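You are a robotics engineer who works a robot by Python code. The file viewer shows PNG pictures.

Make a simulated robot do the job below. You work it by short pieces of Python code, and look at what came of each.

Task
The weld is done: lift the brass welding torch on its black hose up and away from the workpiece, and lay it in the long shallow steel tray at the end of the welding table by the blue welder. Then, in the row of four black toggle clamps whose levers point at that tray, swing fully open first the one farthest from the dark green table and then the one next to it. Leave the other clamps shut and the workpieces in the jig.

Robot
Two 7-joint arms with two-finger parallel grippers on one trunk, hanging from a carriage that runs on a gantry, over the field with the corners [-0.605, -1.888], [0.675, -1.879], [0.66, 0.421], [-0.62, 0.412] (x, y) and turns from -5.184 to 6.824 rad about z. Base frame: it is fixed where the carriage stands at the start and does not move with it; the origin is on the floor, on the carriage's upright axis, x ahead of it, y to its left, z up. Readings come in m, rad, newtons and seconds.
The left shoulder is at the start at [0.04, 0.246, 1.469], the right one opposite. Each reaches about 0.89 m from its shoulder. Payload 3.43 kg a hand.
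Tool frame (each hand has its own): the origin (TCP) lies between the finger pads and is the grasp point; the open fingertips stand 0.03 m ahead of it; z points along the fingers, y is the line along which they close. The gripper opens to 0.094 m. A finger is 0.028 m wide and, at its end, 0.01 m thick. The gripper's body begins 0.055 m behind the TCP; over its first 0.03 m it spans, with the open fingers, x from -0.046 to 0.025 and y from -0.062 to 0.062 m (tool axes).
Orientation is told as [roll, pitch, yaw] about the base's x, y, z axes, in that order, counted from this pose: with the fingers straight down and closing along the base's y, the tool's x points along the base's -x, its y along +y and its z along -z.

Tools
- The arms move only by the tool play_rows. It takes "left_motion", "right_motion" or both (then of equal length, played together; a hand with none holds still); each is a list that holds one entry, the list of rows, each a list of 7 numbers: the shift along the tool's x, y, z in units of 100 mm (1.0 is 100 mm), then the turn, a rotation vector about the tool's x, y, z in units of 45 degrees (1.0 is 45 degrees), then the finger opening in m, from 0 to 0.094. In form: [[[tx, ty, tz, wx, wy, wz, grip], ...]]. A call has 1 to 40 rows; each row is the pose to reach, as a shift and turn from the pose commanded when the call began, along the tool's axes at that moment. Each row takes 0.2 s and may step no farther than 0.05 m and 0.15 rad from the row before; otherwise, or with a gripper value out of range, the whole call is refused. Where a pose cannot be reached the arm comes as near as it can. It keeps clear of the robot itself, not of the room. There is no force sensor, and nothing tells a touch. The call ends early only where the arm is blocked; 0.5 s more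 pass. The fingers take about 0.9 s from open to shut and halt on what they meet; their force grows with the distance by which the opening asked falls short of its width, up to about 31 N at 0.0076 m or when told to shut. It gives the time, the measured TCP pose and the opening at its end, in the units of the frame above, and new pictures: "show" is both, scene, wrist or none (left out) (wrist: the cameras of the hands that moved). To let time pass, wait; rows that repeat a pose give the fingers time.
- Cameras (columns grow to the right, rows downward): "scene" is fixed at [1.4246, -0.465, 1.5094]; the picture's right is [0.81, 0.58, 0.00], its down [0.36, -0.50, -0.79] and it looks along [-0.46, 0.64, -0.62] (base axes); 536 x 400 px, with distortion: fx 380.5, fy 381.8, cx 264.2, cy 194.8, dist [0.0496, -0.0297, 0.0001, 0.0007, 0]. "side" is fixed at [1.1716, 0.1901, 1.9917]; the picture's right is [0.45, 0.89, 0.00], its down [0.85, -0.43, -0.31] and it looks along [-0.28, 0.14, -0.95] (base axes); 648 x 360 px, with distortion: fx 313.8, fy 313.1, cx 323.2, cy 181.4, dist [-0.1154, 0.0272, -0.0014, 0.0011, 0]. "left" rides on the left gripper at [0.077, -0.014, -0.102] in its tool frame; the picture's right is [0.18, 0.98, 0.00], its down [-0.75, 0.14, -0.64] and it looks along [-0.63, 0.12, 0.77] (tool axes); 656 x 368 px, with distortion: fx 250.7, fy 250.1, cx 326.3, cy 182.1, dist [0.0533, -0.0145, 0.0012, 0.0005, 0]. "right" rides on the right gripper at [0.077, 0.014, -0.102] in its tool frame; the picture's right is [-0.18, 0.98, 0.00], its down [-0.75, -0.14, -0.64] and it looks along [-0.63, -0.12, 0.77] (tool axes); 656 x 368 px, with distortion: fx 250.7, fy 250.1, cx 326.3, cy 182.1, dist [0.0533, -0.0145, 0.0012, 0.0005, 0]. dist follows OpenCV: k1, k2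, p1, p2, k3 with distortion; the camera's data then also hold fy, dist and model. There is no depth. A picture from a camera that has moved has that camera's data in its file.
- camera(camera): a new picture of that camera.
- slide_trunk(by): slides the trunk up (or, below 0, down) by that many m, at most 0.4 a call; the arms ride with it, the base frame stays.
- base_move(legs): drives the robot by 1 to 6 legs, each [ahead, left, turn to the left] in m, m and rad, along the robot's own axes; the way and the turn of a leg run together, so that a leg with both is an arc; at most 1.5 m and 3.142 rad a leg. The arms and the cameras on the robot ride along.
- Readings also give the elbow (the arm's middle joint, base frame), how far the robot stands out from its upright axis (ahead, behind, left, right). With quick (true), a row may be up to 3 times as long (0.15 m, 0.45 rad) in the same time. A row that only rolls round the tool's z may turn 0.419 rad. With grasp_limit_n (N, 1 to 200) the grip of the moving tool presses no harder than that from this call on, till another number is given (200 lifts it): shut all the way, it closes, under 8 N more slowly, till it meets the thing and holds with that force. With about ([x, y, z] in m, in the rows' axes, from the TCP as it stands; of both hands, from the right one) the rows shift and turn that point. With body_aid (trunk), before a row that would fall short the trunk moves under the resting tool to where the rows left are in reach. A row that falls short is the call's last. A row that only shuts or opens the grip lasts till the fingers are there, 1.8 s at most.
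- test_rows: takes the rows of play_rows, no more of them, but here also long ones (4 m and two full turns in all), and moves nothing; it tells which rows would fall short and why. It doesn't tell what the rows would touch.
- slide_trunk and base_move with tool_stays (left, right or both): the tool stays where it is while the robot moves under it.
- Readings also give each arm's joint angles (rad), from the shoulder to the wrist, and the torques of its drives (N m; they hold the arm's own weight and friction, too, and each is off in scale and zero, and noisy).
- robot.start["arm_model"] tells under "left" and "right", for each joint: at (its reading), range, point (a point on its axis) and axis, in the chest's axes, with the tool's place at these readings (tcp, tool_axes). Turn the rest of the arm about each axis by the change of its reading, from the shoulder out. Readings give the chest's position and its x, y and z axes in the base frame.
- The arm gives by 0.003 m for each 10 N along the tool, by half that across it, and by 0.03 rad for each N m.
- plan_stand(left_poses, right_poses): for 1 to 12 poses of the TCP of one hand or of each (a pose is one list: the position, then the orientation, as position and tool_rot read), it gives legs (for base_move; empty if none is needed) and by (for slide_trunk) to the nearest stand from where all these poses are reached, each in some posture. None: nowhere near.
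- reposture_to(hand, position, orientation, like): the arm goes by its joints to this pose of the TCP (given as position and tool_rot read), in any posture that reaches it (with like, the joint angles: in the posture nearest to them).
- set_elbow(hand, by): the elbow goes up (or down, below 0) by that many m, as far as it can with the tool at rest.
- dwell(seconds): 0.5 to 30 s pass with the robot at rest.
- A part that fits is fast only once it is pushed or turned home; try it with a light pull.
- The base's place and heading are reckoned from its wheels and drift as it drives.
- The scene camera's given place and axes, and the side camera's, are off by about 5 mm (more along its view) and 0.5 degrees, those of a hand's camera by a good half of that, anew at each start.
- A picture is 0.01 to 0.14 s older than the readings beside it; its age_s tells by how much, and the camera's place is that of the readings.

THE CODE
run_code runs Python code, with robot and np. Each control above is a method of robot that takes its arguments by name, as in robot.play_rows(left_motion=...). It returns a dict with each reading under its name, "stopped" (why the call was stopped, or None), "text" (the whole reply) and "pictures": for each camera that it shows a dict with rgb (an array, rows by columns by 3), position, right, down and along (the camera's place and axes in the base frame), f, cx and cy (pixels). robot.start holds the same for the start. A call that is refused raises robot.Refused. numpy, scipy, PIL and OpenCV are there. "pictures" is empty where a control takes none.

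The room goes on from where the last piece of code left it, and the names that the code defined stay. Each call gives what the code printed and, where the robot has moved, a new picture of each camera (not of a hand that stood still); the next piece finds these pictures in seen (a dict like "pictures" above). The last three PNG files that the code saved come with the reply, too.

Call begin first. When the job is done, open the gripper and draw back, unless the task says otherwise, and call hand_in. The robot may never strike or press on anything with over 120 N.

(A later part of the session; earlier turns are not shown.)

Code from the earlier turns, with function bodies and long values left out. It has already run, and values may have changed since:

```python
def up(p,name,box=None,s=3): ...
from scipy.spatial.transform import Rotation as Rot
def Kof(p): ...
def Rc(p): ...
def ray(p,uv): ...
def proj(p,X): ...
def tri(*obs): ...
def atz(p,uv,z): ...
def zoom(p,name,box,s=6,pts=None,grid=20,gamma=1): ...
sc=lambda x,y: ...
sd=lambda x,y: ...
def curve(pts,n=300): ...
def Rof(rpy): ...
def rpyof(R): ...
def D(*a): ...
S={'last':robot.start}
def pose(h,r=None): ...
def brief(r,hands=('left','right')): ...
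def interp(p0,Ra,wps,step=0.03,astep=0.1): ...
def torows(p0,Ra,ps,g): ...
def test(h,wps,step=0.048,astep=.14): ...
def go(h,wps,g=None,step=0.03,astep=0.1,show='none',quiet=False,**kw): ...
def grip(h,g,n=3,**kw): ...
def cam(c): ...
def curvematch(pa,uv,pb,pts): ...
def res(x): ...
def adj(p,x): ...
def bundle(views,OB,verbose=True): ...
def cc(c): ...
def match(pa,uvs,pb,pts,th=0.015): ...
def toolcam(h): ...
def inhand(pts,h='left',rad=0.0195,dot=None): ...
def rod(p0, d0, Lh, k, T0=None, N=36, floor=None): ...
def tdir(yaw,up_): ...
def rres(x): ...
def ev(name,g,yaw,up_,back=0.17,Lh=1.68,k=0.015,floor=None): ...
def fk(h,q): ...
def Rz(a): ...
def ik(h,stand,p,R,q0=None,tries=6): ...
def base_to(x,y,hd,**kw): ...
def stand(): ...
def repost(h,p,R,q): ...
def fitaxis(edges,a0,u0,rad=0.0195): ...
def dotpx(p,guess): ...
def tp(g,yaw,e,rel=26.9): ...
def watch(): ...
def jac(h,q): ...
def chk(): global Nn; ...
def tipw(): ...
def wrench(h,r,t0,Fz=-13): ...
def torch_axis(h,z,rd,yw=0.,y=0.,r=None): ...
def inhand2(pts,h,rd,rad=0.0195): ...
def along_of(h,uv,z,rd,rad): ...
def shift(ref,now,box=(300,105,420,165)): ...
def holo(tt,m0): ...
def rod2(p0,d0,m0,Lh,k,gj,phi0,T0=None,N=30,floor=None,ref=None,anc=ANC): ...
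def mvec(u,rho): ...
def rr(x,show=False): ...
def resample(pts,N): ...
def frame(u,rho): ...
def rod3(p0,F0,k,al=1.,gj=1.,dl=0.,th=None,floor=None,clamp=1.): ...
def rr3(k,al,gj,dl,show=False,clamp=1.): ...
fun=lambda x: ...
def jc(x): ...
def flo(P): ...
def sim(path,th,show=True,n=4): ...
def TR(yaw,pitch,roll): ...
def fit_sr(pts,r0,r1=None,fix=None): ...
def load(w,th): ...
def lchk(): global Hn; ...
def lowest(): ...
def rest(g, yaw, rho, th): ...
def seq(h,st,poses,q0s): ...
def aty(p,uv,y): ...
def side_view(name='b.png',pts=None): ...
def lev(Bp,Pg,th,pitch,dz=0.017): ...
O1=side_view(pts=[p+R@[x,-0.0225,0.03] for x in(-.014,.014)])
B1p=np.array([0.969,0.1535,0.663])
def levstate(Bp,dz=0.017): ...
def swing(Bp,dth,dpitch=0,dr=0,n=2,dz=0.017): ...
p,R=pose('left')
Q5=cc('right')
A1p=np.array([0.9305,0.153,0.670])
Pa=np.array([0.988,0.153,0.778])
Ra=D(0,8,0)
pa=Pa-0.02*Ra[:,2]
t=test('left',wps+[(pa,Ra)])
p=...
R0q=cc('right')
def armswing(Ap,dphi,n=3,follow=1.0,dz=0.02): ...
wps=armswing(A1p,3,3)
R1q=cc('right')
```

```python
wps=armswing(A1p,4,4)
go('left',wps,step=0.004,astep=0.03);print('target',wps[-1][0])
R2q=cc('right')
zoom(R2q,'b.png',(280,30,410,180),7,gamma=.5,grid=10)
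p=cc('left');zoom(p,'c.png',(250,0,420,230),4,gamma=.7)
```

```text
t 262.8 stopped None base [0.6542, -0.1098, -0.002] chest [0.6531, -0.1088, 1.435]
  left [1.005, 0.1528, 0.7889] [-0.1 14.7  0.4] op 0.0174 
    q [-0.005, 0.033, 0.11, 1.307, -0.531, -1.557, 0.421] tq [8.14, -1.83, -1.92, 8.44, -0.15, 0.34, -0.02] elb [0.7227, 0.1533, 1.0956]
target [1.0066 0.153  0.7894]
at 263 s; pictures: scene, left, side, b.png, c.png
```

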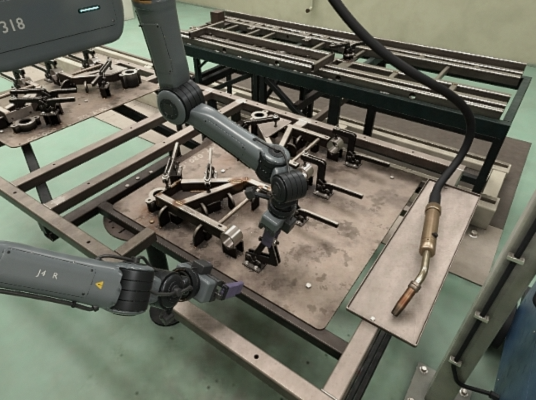

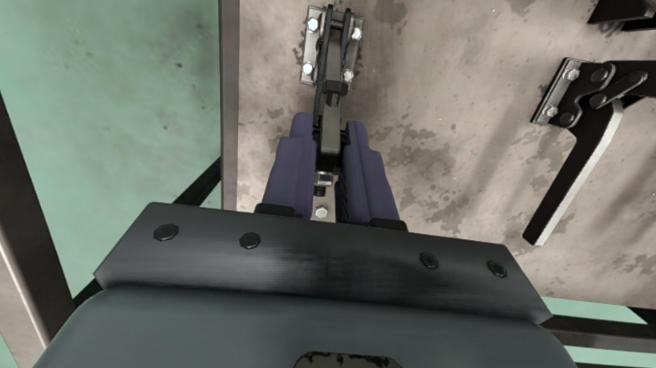

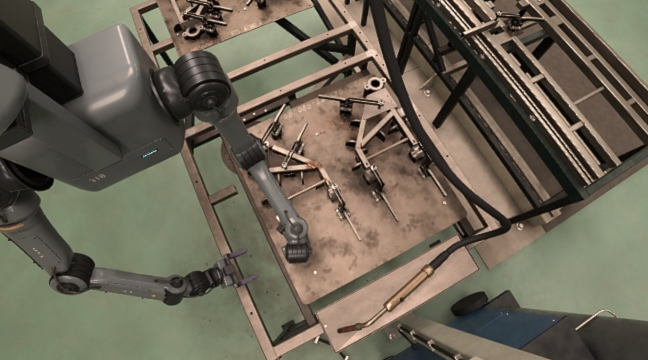

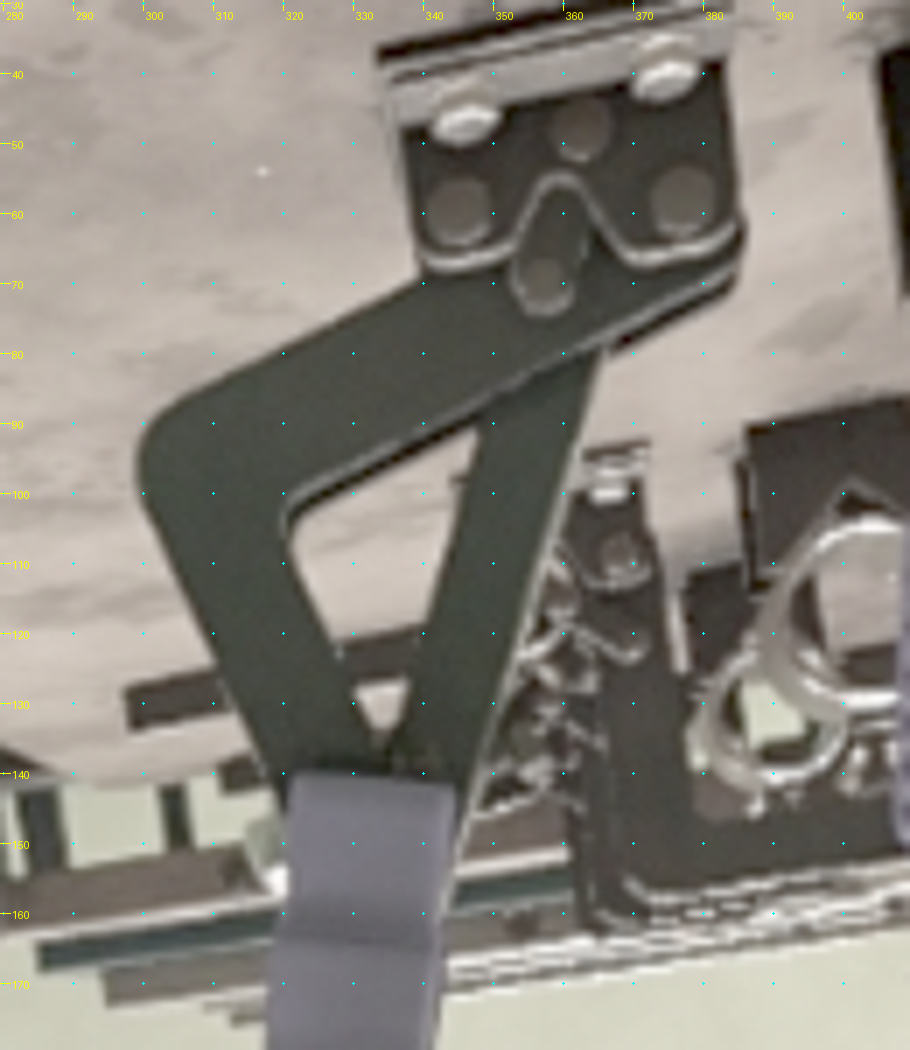

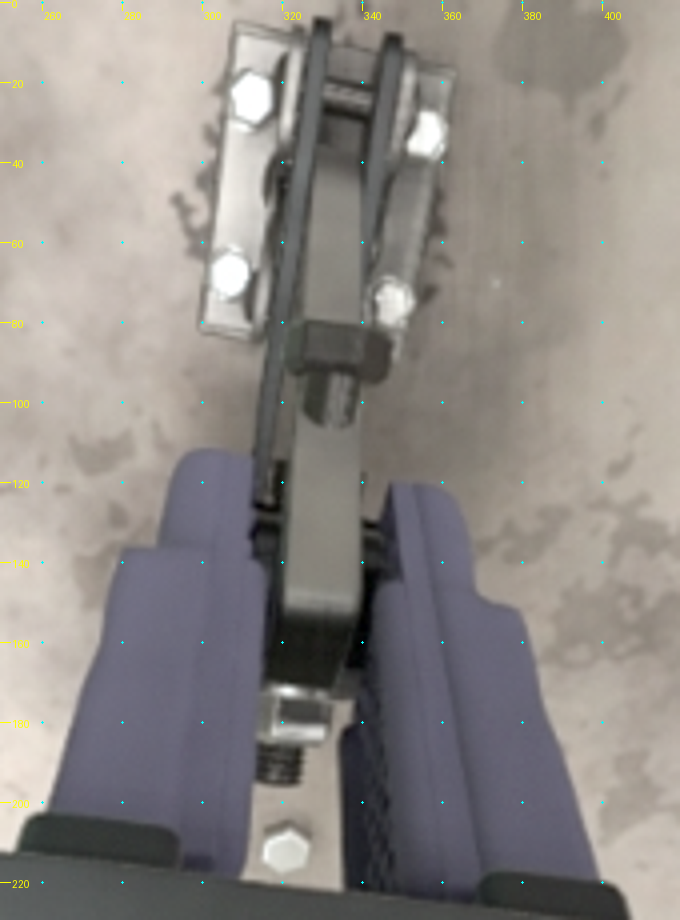

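```python
wps=armswing(A1p,4,4)
go('left',wps,step=0.004,astep=0.03);print('target',wps[-1][0])
R3q=cc('right')
zoom(R3q,'b.png',(280,30,410,180),7,gamma=.5,grid=10)
p=cc('left');zoom(p,'c.png',(250,0,420,230),4,gamma=.7)
```

```text
t 263.9 stopped None base [0.6541, -0.1098, 0.0] chest [0.6502, -0.1078, 1.436]
  left [1.0086, 0.1542, 0.7873] [-0.1 20.   0.2] op 0.0175 
    q [0.072, 0.023, 0.122, 1.199, -0.522, -1.625, 0.403] tq [12.17, 0.35, -1.49, 7.69, 0.19, 3.27, -0.34] elb [0.7481, 0.1497, 1.1026]
target [1.0131 0.1528 0.7834]
at 264 s; pictures: scene, left, side, b.png, c.png
```

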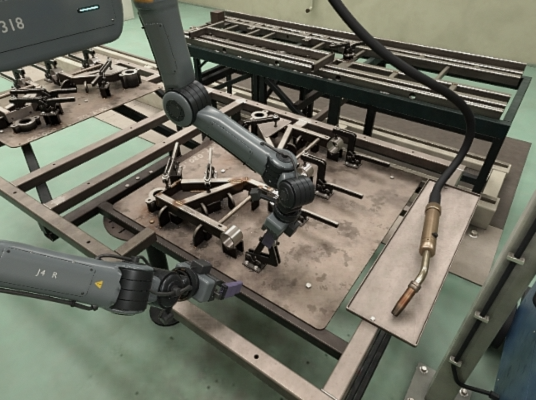

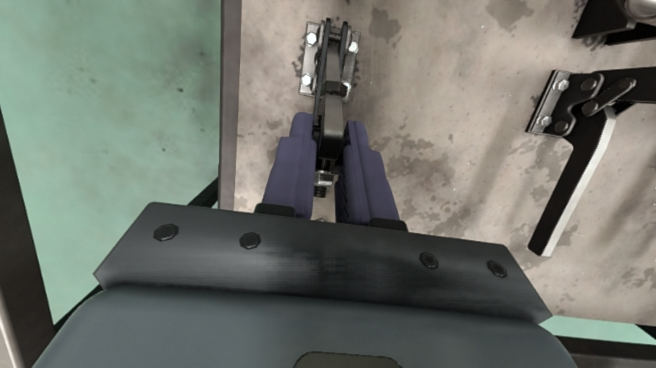

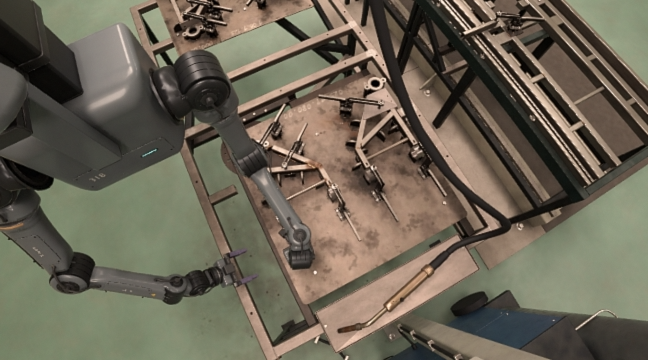

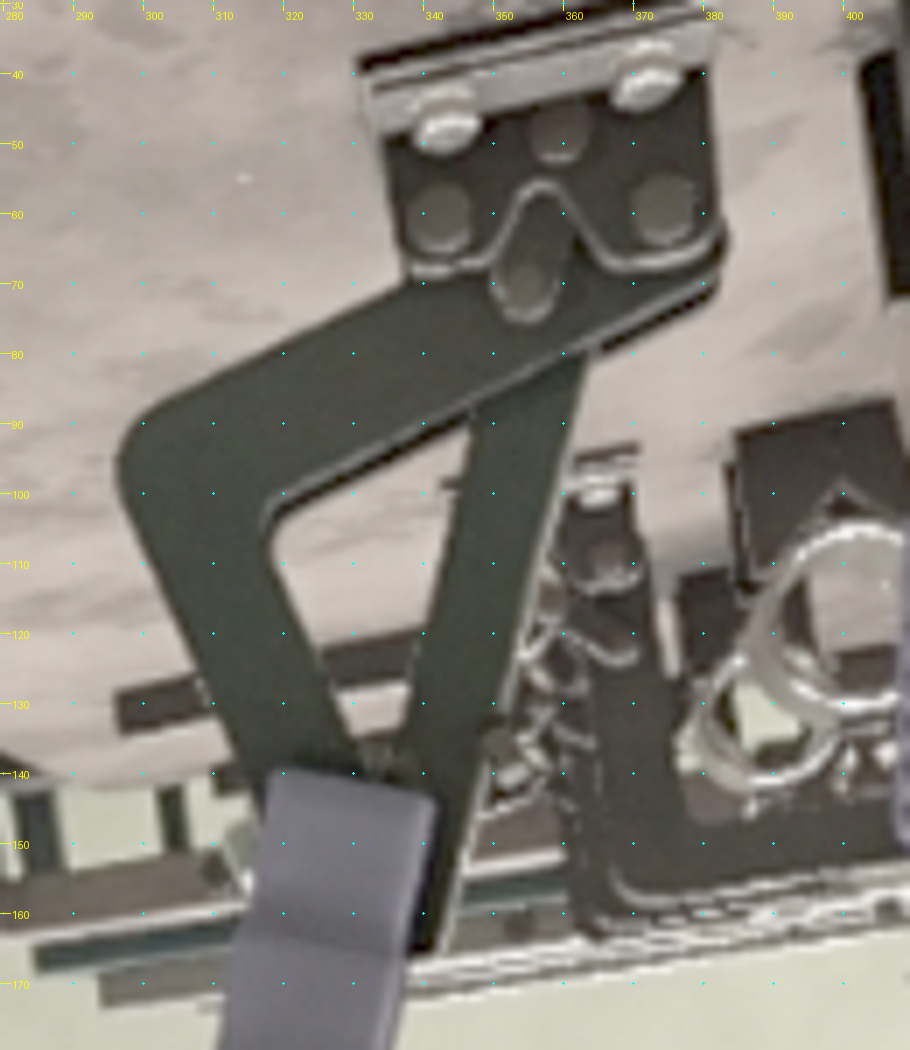

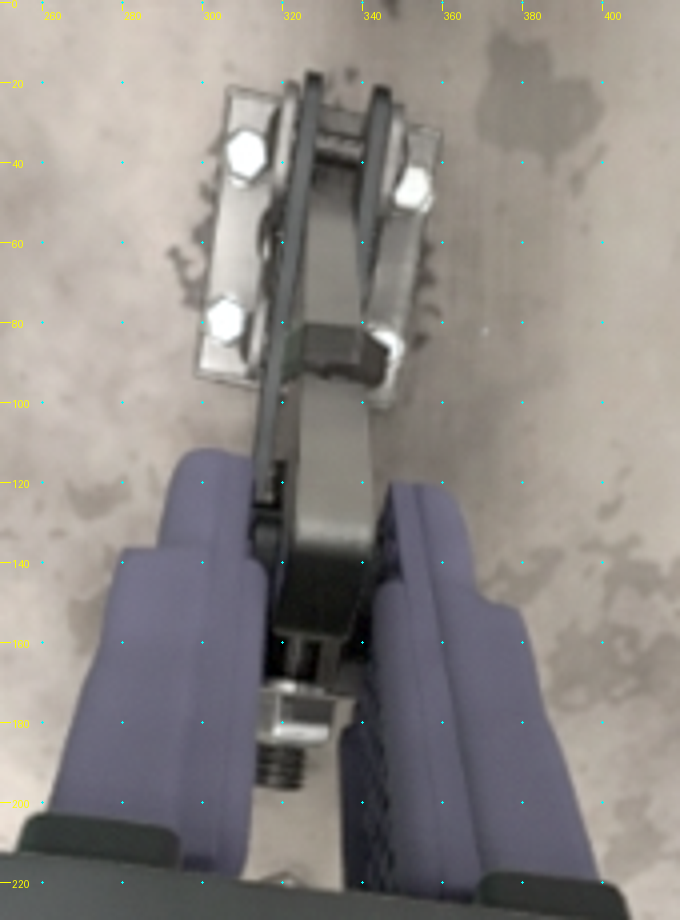

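```python
wps=armswing(A1p,-2,2)
go('left',wps,step=0.004,astep=0.03)
grip('left',0.045,3)
p,R=pose('left')
go('left',[(p+np.array([0,0,0.045]),R)],step=0.015)
R4q=cc('right')
zoom(R4q,'b.png',(280,30,410,180),7,gamma=.5,grid=10)
p=cc('left');zoom(p,'c.png',(250,0,420,230),4,gamma=.7)
```

```text
t 264.5 stopped None base [0.6544, -0.1098, -0.002] chest [0.6525, -0.1078, 1.4359]
  left [1.0083, 0.1542, 0.7872] [ 0.  18.3  0.3] op 0.0173 
    q [0.045, 0.024, 0.119, 1.234, -0.522, -1.604, 0.408] tq [9.68, -1.55, -2.04, 8.46, -0.09, 1.61, -0.03] elb [0.742, 0.1516, 1.0992]
t 265.9 stopped None base [0.6543, -0.1098, -0.002] chest [0.6528, -0.109, 1.4358]
  left [1.0092, 0.1504, 0.7862] [-0.1 17.2  0.2] op 0.0455 
    q [0.04, 0.03, 0.11, 1.239, -0.522, -1.581, 0.41] tq [7.56, 1.73, -1.0, 8.16, -0.07, -0.14, -0.04] elb [0.7363, 0.1482, 1.0991]
t 267.1 stopped None base [0.6543, -0.1098, -0.002] chest [0.6529, -0.109, 1.4358]
  left [1.01, 0.1517, 0.8316] [-0.2 17.2  0.2] op 0.0455 
    q [0.002, -0.035, 0.188, 1.419, -0.553, -1.733, 0.379] tq [7.26, -0.22, -1.45, 8.17, -0.04, -0.23, -0.07] elb [0.7252, 0.1295, 1.0982]
at 267 s; pictures: scene, right, left, side, b.png, c.png
```

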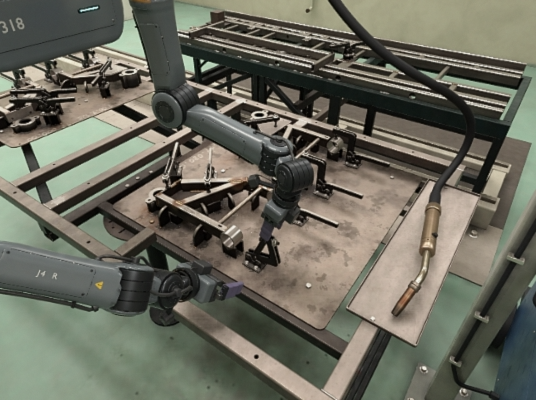

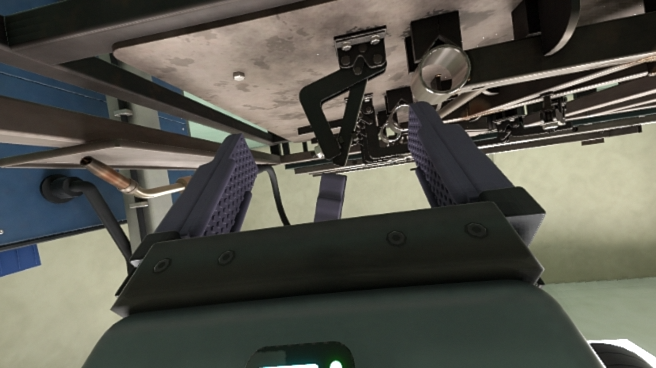

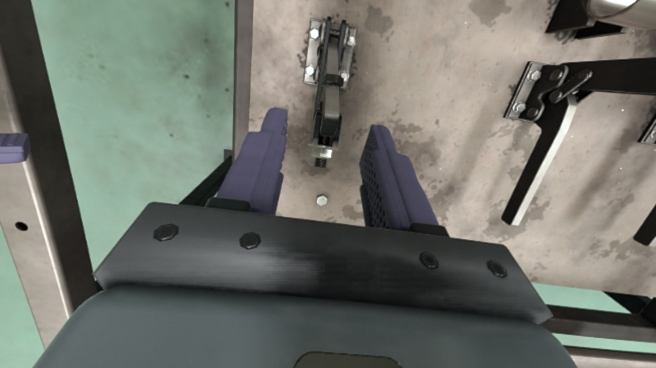

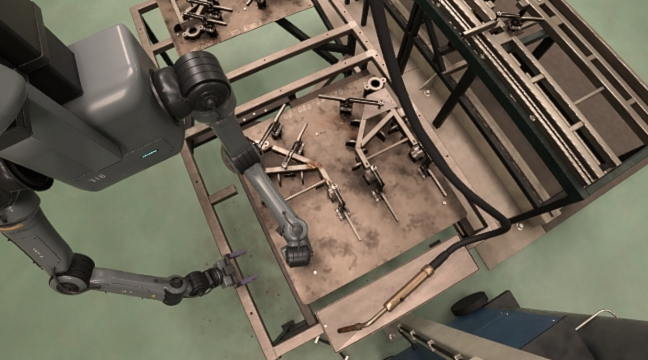

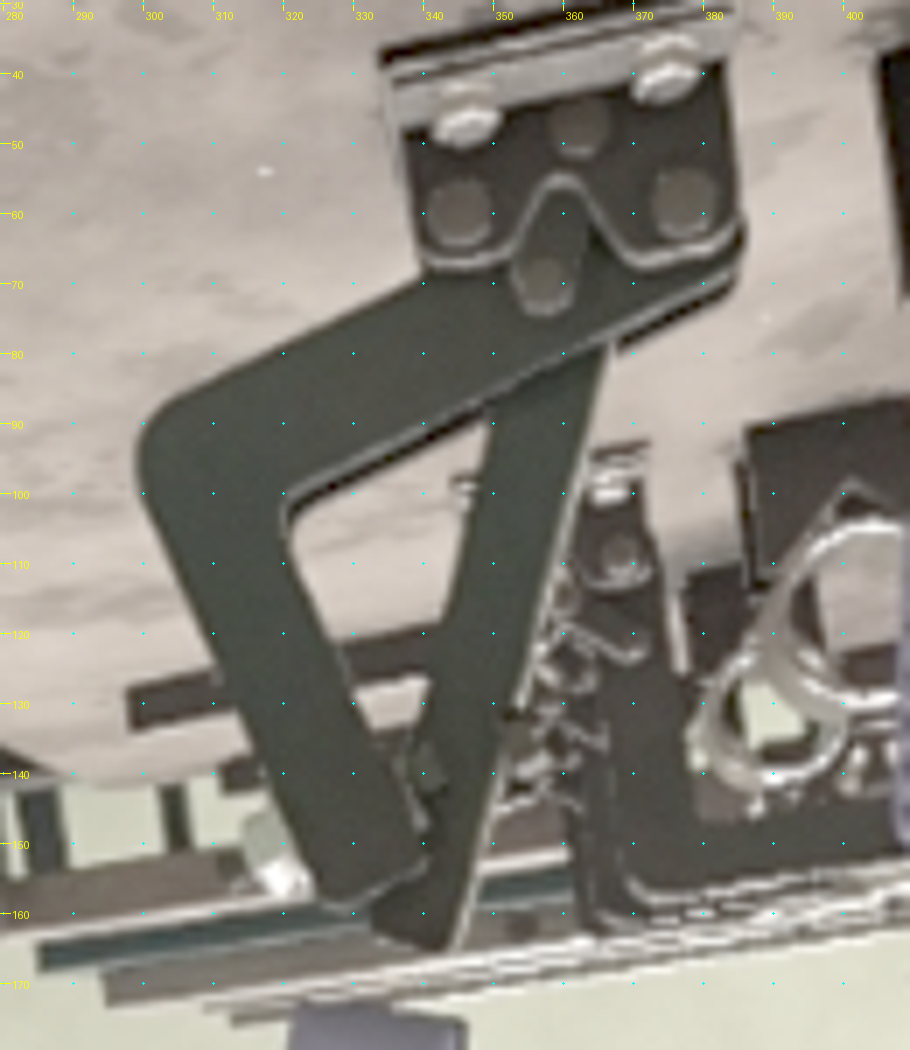

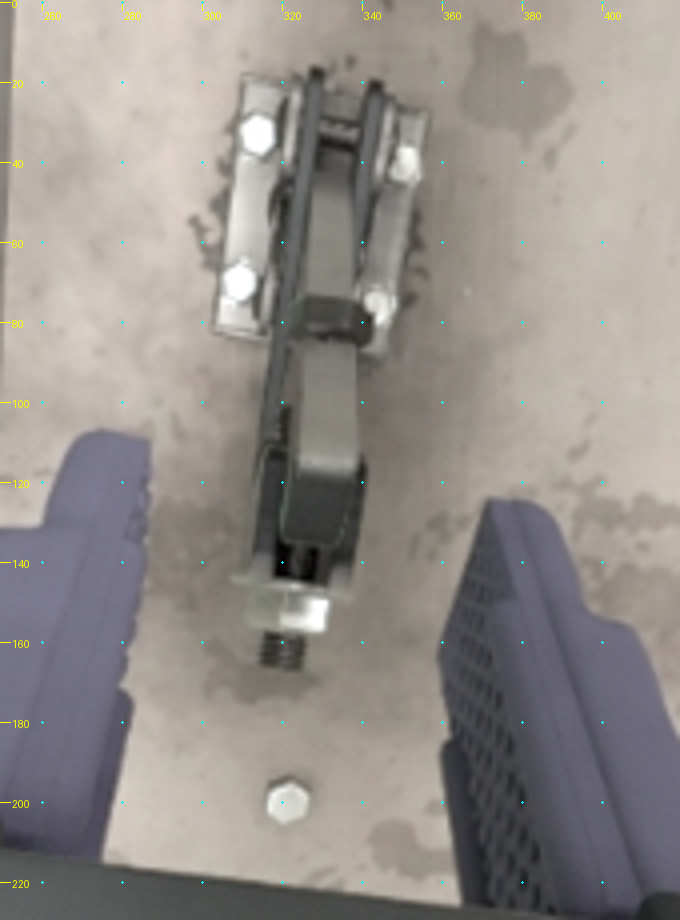

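```python
pts={}
for n,uv,y in [('end outer',(327,159),0.144),('end inner',(340.5,152),0.144),('tip low',(332.5,161),0.148),('tip up',(343,165.5),0.148),('lever up1',(344,160),0.148),('lever up2',(365.5,80),0.148),('low1',(350,90),0.148),('low2',(341,125),0.148),('e1',(302,104),0.144),('e2',(323,153),0.144)]:
    pts[n]=aty(R4q,uv,y);print(n,pts[n].round(4))
a=lambda p,q:np.degrees(np.arctan2(q[2]-p[2],q[0]-p[0]))
print(a(pts['lever up2'],pts['lever up1']),a(pts['low1'],pts['low2']),180-a(pts['e1'],pts['e2']))
print('shut',a(aty(O1,(332,77),0.148),aty(O1,(255,95),0.148)))
```

```text
end outer [1.0092 0.144  0.7806]
end inner [0.9907 0.144  0.7743]
tip low [1.0029 0.148  0.784 ]
tip up [0.9901 0.148  0.7918]
lever up1 [0.9878 0.148  0.7849]
lever up2 [0.9471 0.148  0.6893]
low1 [0.9679 0.148  0.6979]
low2 [0.9854 0.148  0.7396]
e1 [1.0312 0.144  0.7056]
e2 [1.0133 0.144  0.7721]
66.94056976894163 67.31907312782711 74.92633949744119
shut 2.2401218524104984
at 267 s; pictures: none, as the robot has not moved
```

```python
Rb=D(0,-8,0);ft=np.array([0.9875,0.153,0.7795]);pb=ft-0.03*Rb[:,2]
wps=[(np.array([0.99,0.153,0.84]),D(0,2,0)),(pb+np.array([0,0,0.015]),Rb),(pb,Rb)]
t=test('left',wps)
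if 'every row' in t['text']:
    go('left',wps,g=0.035,step=0.015,astep=0.08)
    grip('left',0.0,2)
    R5q=cc('right');zoom(R5q,'a.png',(280,30,410,180),7,gamma=.5,grid=10)
    if 0.007<S['last']['left_opening']<0.012:
        wps=swing(B1p,3,-2,0,n=3,dz=0.026)
        go('left',wps,step=0.004,astep=0.03);print('target',wps[-1][0])
        R6q=cc('right');zoom(R6q,'b.png',(280,30,410,180),7,gamma=.5,grid=10)
    p=cc('left');zoom(p,'c.png',(250,0,420,230),4,gamma=.7)
```

```text
every row is in reach
t 269.1 stopped None base [0.6543, -0.1098, -0.002] chest [0.6529, -0.1089, 1.4358]
  left [0.9836, 0.1545, 0.8107] [ 0.  -8.  -0.1] op 0.0344 
    q [-0.311, 0.187, -0.04, 1.676, -0.407, -1.182, 0.497] tq [2.73, 3.06, 0.0, 8.89, 0.11, 0.18, -0.07] elb [0.6209, 0.1992, 1.1096]
t 270.3 stopped None base [0.6543, -0.1098, -0.002] chest [0.6529, -0.109, 1.4358]
  left [0.9837, 0.1541, 0.8109] [-0.2 -8.1  0.1] op 0.0096 
    q [-0.312, 0.187, -0.04, 1.677, -0.405, -1.182, 0.497] tq [2.74, 2.64, 0.32, 8.54, -0.05, 0.07, -0.16] elb [0.6209, 0.1992, 1.1096]
t 271.3 stopped None base [0.6544, -0.1098, -0.002] chest [0.654, -0.1079, 1.4373]
  left [0.9827, 0.1531, 0.8102] [ -0.1 -10.    0.3] op 0.0096 
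    q [-0.33, 0.229, -0.079, 1.689, -0.389, -1.133, 0.539] tq [-2.17, 3.79, -1.08, 7.28, -0.44, -0.82, -0.22] elb [0.6158, 0.2107, 1.1138]
target [0.9764 0.1541 0.8115]
at 271 s; pictures: scene, left, side, a.png, b.png, c.png
```

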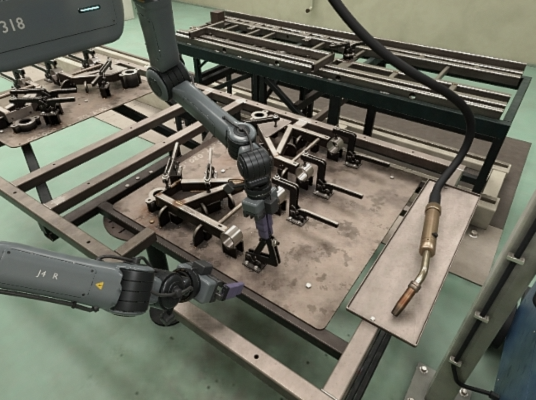

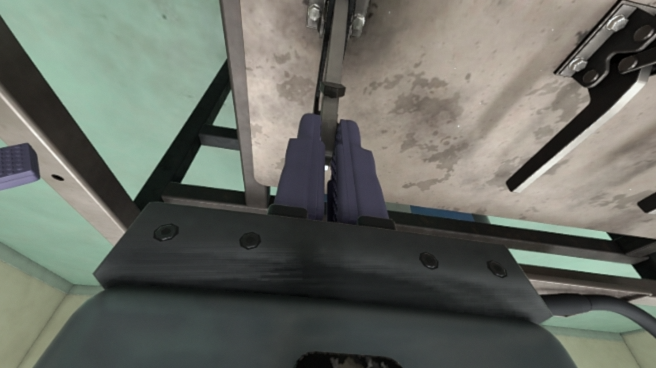

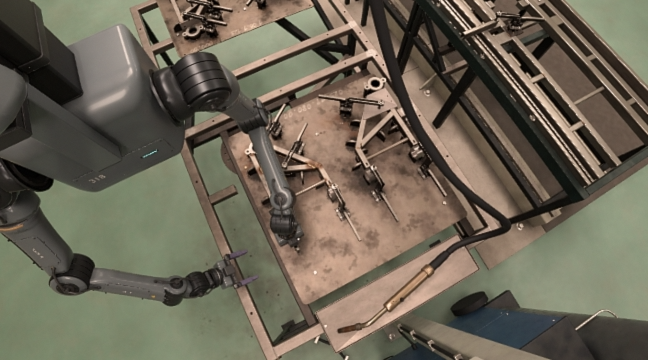

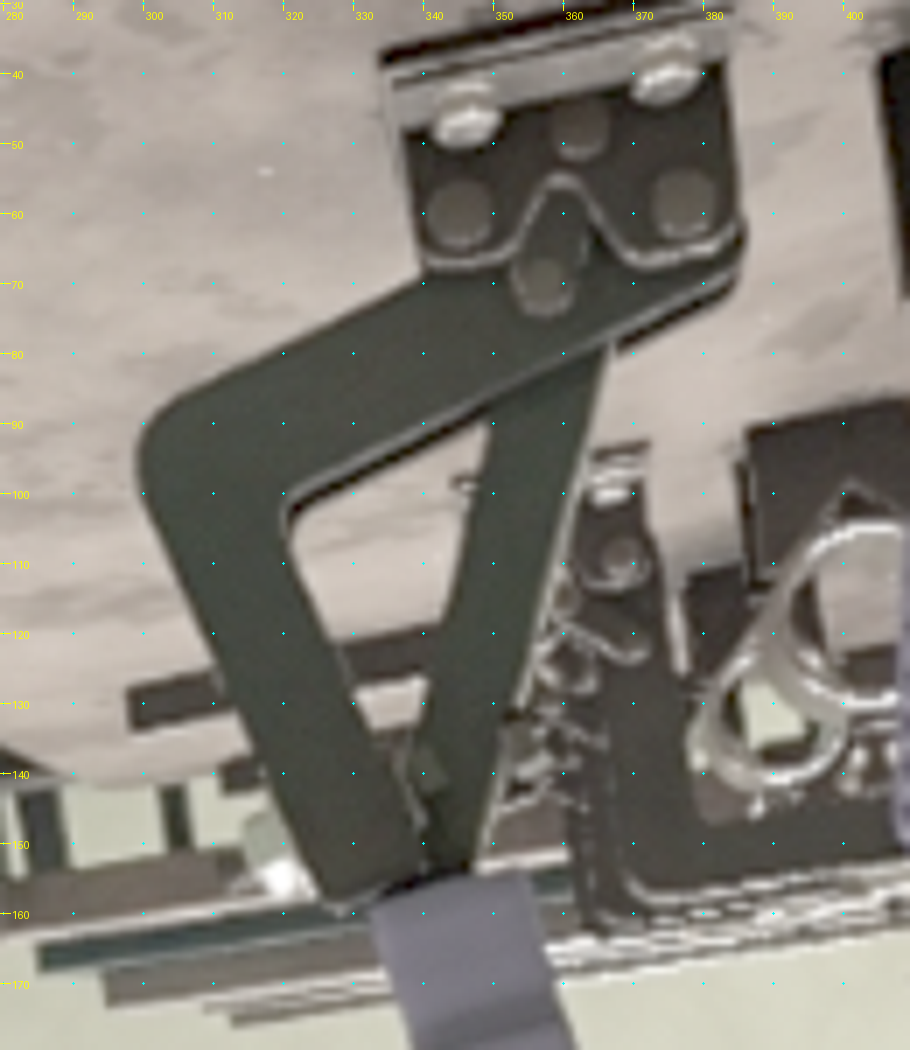

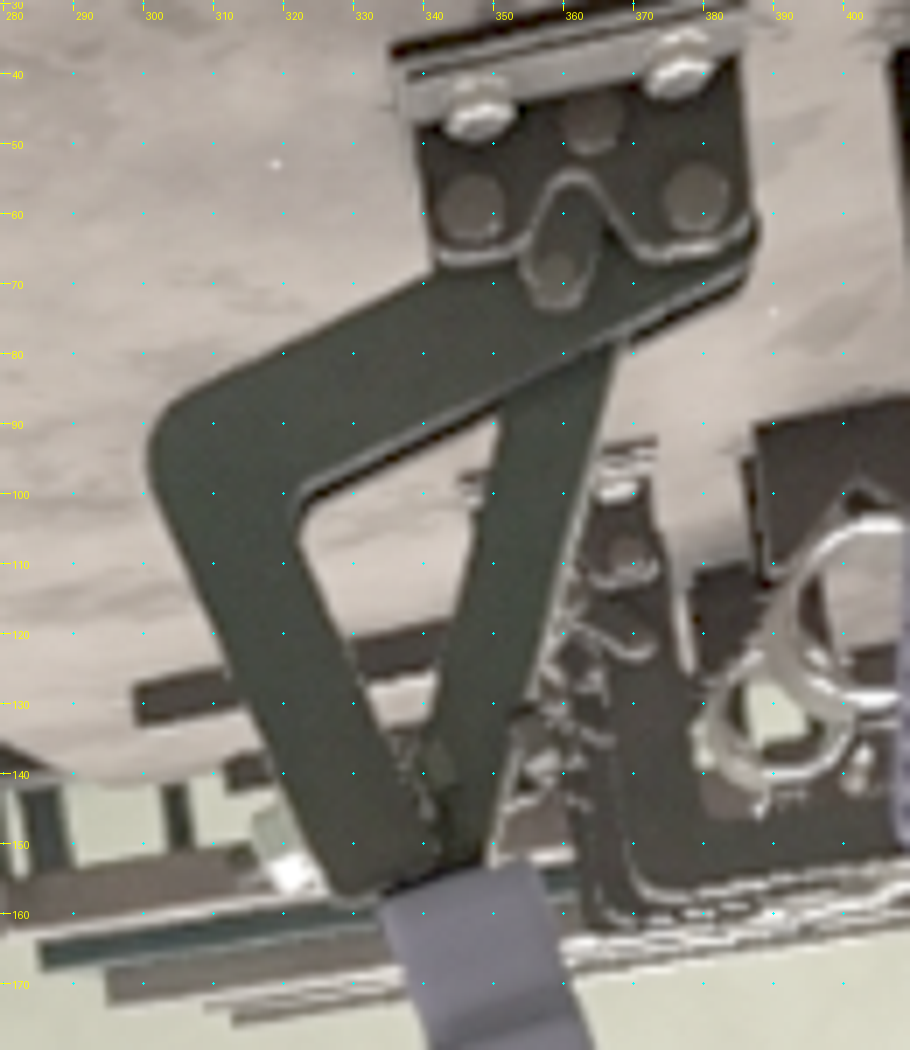

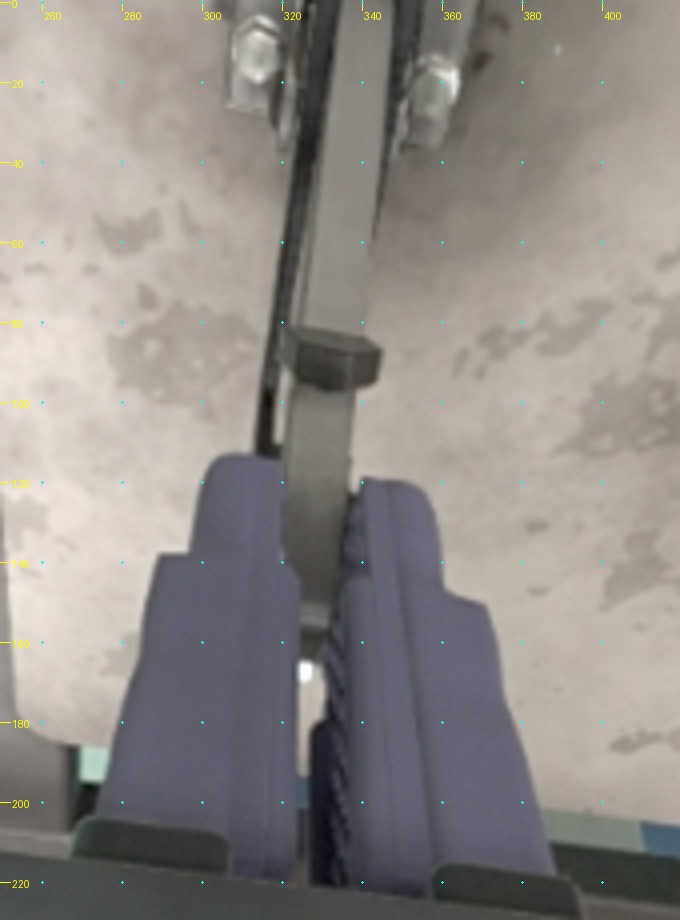

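```python
p,R=pose('left')
go('left',[(p+np.array([0.003,0,0]),R)],step=0.004,quiet=True)
grip('left',0.04,3)
p,R=pose('left')
go('left',[(p+np.array([0.003,0,0.03]),R),(p+np.array([0.03,0,0.09]),D(0,8,0))],step=0.02)
C1open=cc('right');zoom(C1open,'b.png',(280,30,410,180),7,gamma=.5,grid=10)
p=cc('left');zoom(p,'c.png',(0,0,656,368),2,gamma=.7,grid=0)
```

```text
t 273.2 stopped None base [0.6543, -0.1098, -0.002] chest [0.6533, -0.1085, 1.4368]
  left [0.9794, 0.1526, 0.809] [ -0.1 -10.   -0.4] op 0.0405 
    q [-0.333, 0.232, -0.08, 1.691, -0.391, -1.127, 0.536] tq [2.64, 3.88, 0.14, 8.47, 0.12, 0.17, -0.05] elb [0.6131, 0.2144, 1.1143]
t 275.6 stopped None base [0.6543, -0.1098, -0.002] chest [0.6534, -0.1085, 1.4368]
  left [1.0108, 0.1527, 0.901] [0.1 7.6 0.1] op 0.0405 
    q [-0.099, -0.131, 0.272, 1.752, -0.658, -1.796, 0.375] tq [6.26, -0.63, -1.95, 8.5, 0.03, -0.08, -0.06] elb [0.6895, 0.1016, 1.095]
at 276 s; pictures: scene, left, side, b.png, c.png
```

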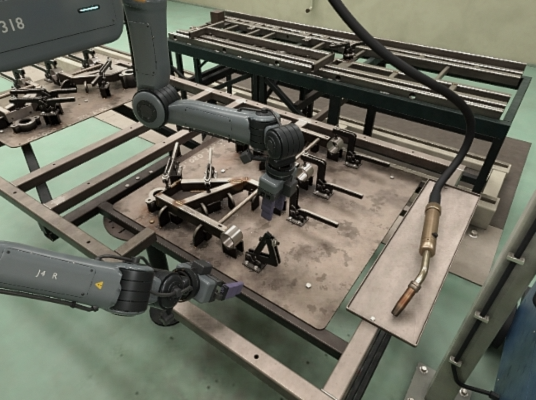

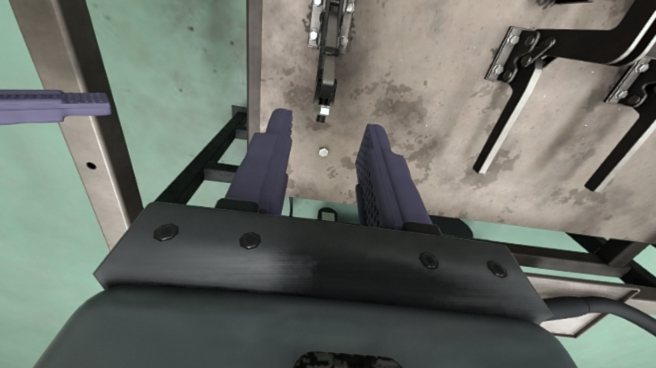

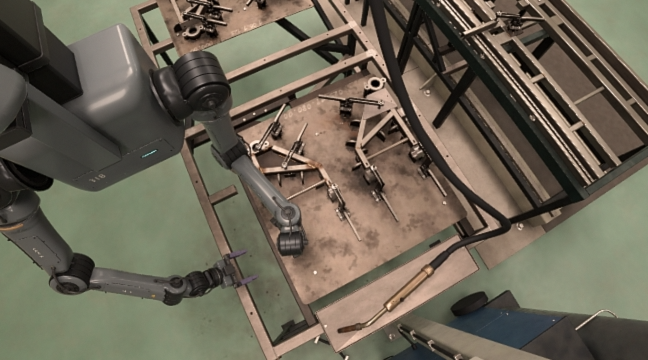

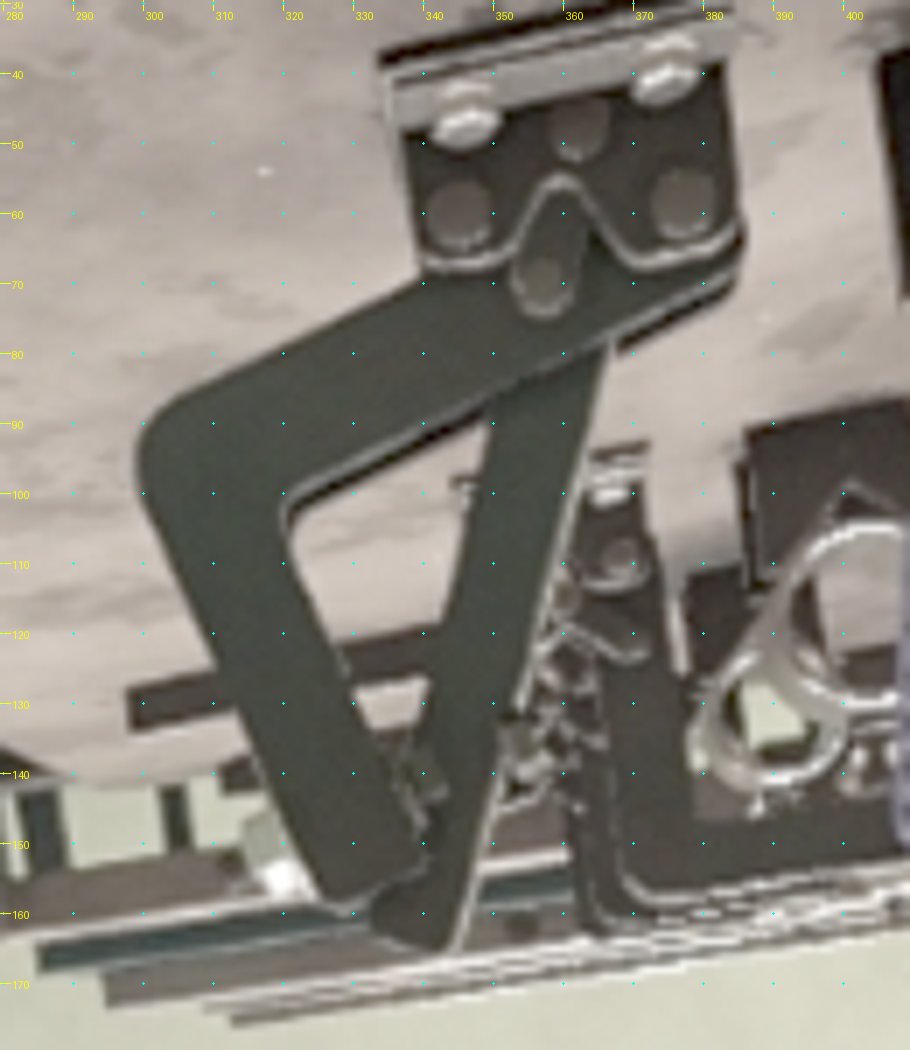

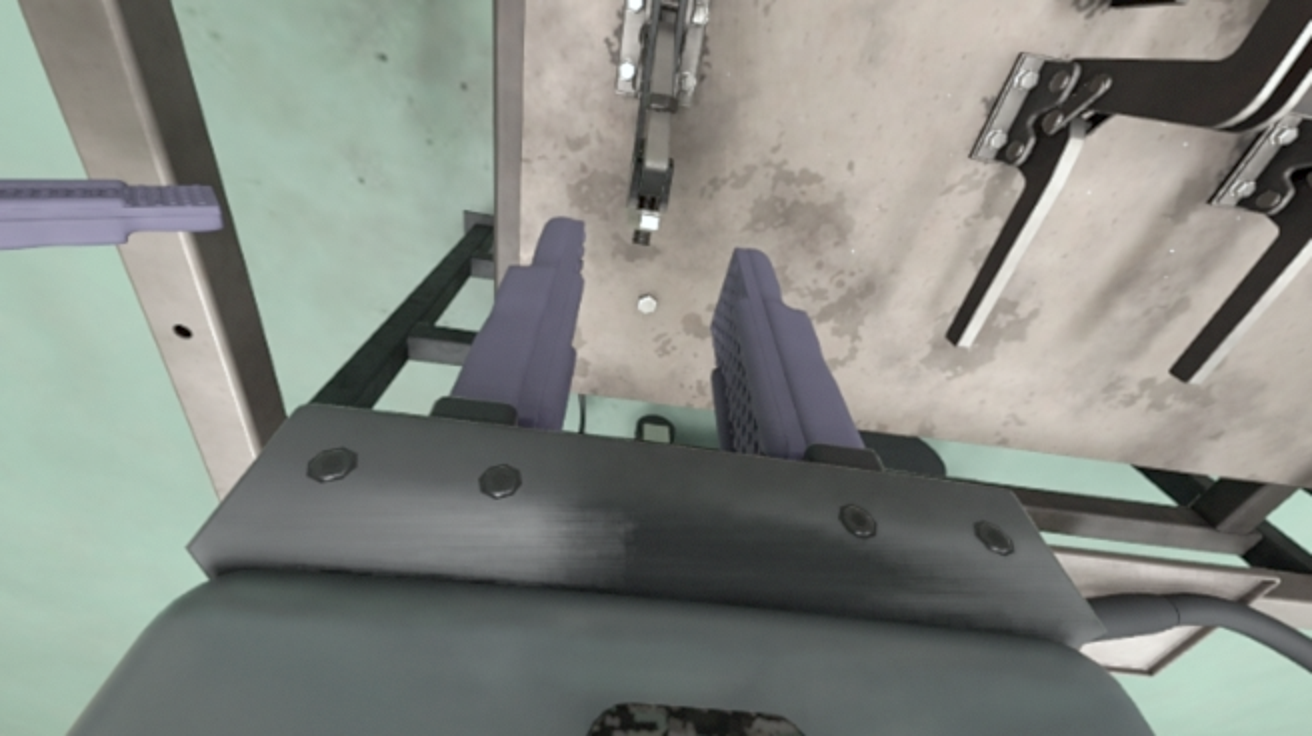

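```python
pl=cc('left')
print(atz(pl,(481,173),0.698),atz(pl,(538,70),0.698))
wps=[(np.array([0.995,-0.06,0.87]),D(0,-48,90)),(np.array([1.0,-0.05,0.93]),D(0,-42,90))]
t=test('right',wps)
if 'every row' in t['text']:
    go('right',wps,step=0.03)
    r=base_to(0.66,0.05,-10)
    brief(S['last'])
```

```text
[1.092  0.4002 0.698 ] [0.9552 0.393  0.698 ]
every row is in reach
t 277.3 stopped None base [0.6543, -0.1098, -0.002] chest [0.6533, -0.1085, 1.4368]
  right [0.9996, -0.0502, 0.9294] [ -0.3 -42.2  90.1] op 0.0942 
    q [0.625, 0.485, -1.349, 1.663, -0.695, -0.295, 0.62] tq [18.19, -1.17, 9.83, 4.3, 0.62, 1.15, -0.06] elb [0.881, -0.4841, 1.187]
t 279.8 stopped None base [0.662, 0.0516, -0.172] chest [0.6578, 0.0486, 1.436]
  left [1.0551, 0.2443, 0.902] [ 0.1  7.6 -9.9] op 0.0405 
    q [-0.099, -0.131, 0.272, 1.752, -0.658, -1.794, 0.377] tq [5.85, -1.39, -2.18, 8.73, 0.0, -0.07, -0.05] elb [0.7312, 0.2532, 1.0975]
  right [1.0087, 0.0469, 0.9295] [ -0.2 -42.2  80.1] op 0.0942 
    q [0.625, 0.485, -1.349, 1.662, -0.695, -0.293, 0.618] tq [18.32, -1.07, 9.73, 4.4, 0.55, 0.92, 0.05] elb [0.8177, -0.3597, 1.182]
t 279.8 stopped None base [0.662, 0.0516, -0.172] chest [0.6578, 0.0486, 1.436]
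  left [1.0551, 0.2443, 0.902] [ 0.1  7.6 -9.9] op 0.0405 
    q [-0.099, -0.131, 0.272, 1.752, -0.658, -1.794, 0.377] tq [5.85, -1.39, -2.18, 8.73, 0.0, -0.07, -0.05] elb [0.7312, 0.2532, 1.0975]
  right [1.0087, 0.0469, 0.9295] [ -0.2 -42.2  80.1] op 0.0942 
    q [0.625, 0.485, -1.349, 1.662, -0.695, -0.293, 0.618] tq [18.32, -1.07, 9.73, 4.4, 0.55, 0.92, 0.05] elb [0.8177, -0.3597, 1.182]
at 280 s; pictures: scene, right, left, side
```

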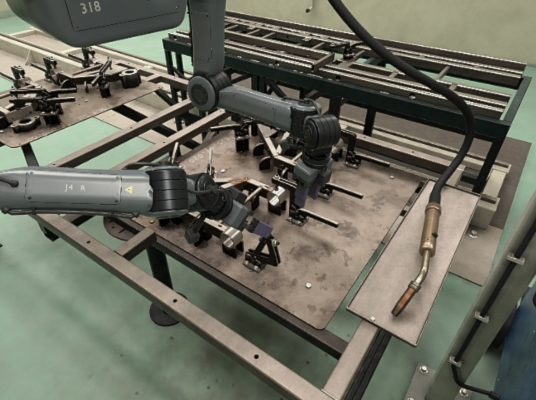

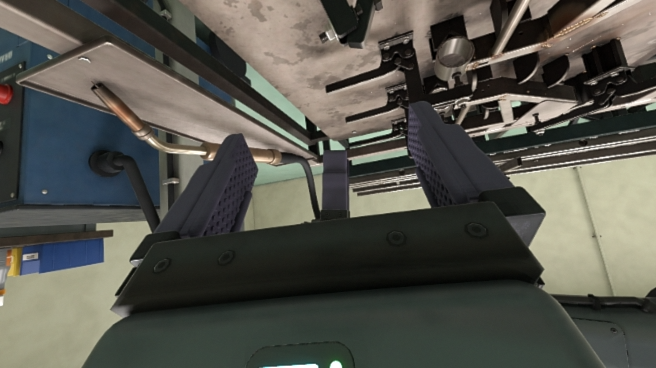

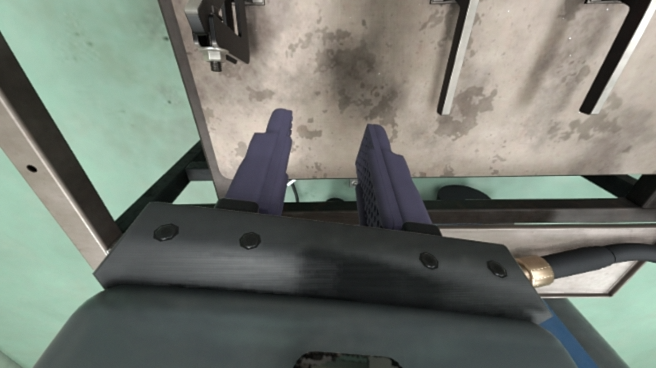

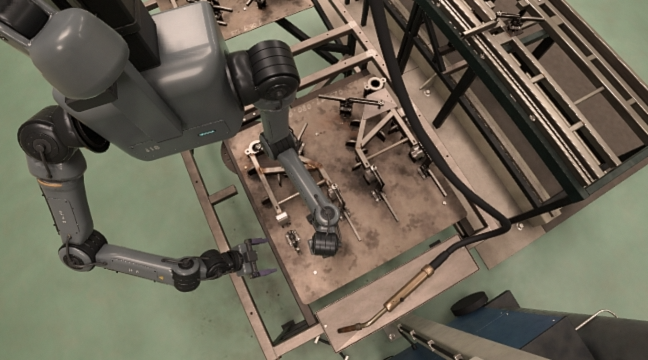

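```python
wl=[(np.array([1.09,0.34,0.87]),D(0,10,0)),(np.array([1.10,0.40,0.82]),D(0,14,0))]
t=test('left',wl)
if 'every row' in t['text']:
    go('left',wl,g=0.04,step=0.03)
    wr=[(np.array([0.995,0.15,0.905]),D(0,-42,90))]
    t=test('right',wr)
    if 'every row' in t['text']: go('right',wr,step=0.03)
    pl=cc('left');zoom(pl,'a.png',(250,0,420,230),4,gamma=.7,pts=[[1.092,0.40,0.698],[1.0,0.40,0.698]])
    side_view('b.png',pts=[[1.092,0.395,0.698],[0.969,0.387,0.663],[0.9305,0.387,0.670]])
```

```text
every row is in reach
t 281.7 stopped None base [0.662, 0.0516, -0.174] chest [0.6576, 0.0484, 1.436]
  left [1.0973, 0.398, 0.8169] [ 0.1 14.2  0.2] op 0.0405 
    q [0.113, 0.129, 0.471, 1.201, -0.555, -1.6, 0.243] tq [8.31, 8.28, -0.88, 8.63, -0.06, -0.12, -0.01] elb [0.8173, 0.3312, 1.1055]
every row is in reach
t 283.7 stopped None base [0.662, 0.0516, -0.174] chest [0.6578, 0.0486, 1.436]
  right [0.9981, 0.1527, 0.9041] [ -0.1 -42.2  89.8] op 0.0942 
    q [0.649, 0.183, -1.426, 1.388, -0.726, -0.267, 0.515] tq [19.11, -4.31, 9.32, 4.58, 0.42, 1.07, 0.02] elb [0.8551, -0.2669, 1.1646]
at 284 s; pictures: scene, right, left, side, a.png, b.png
```

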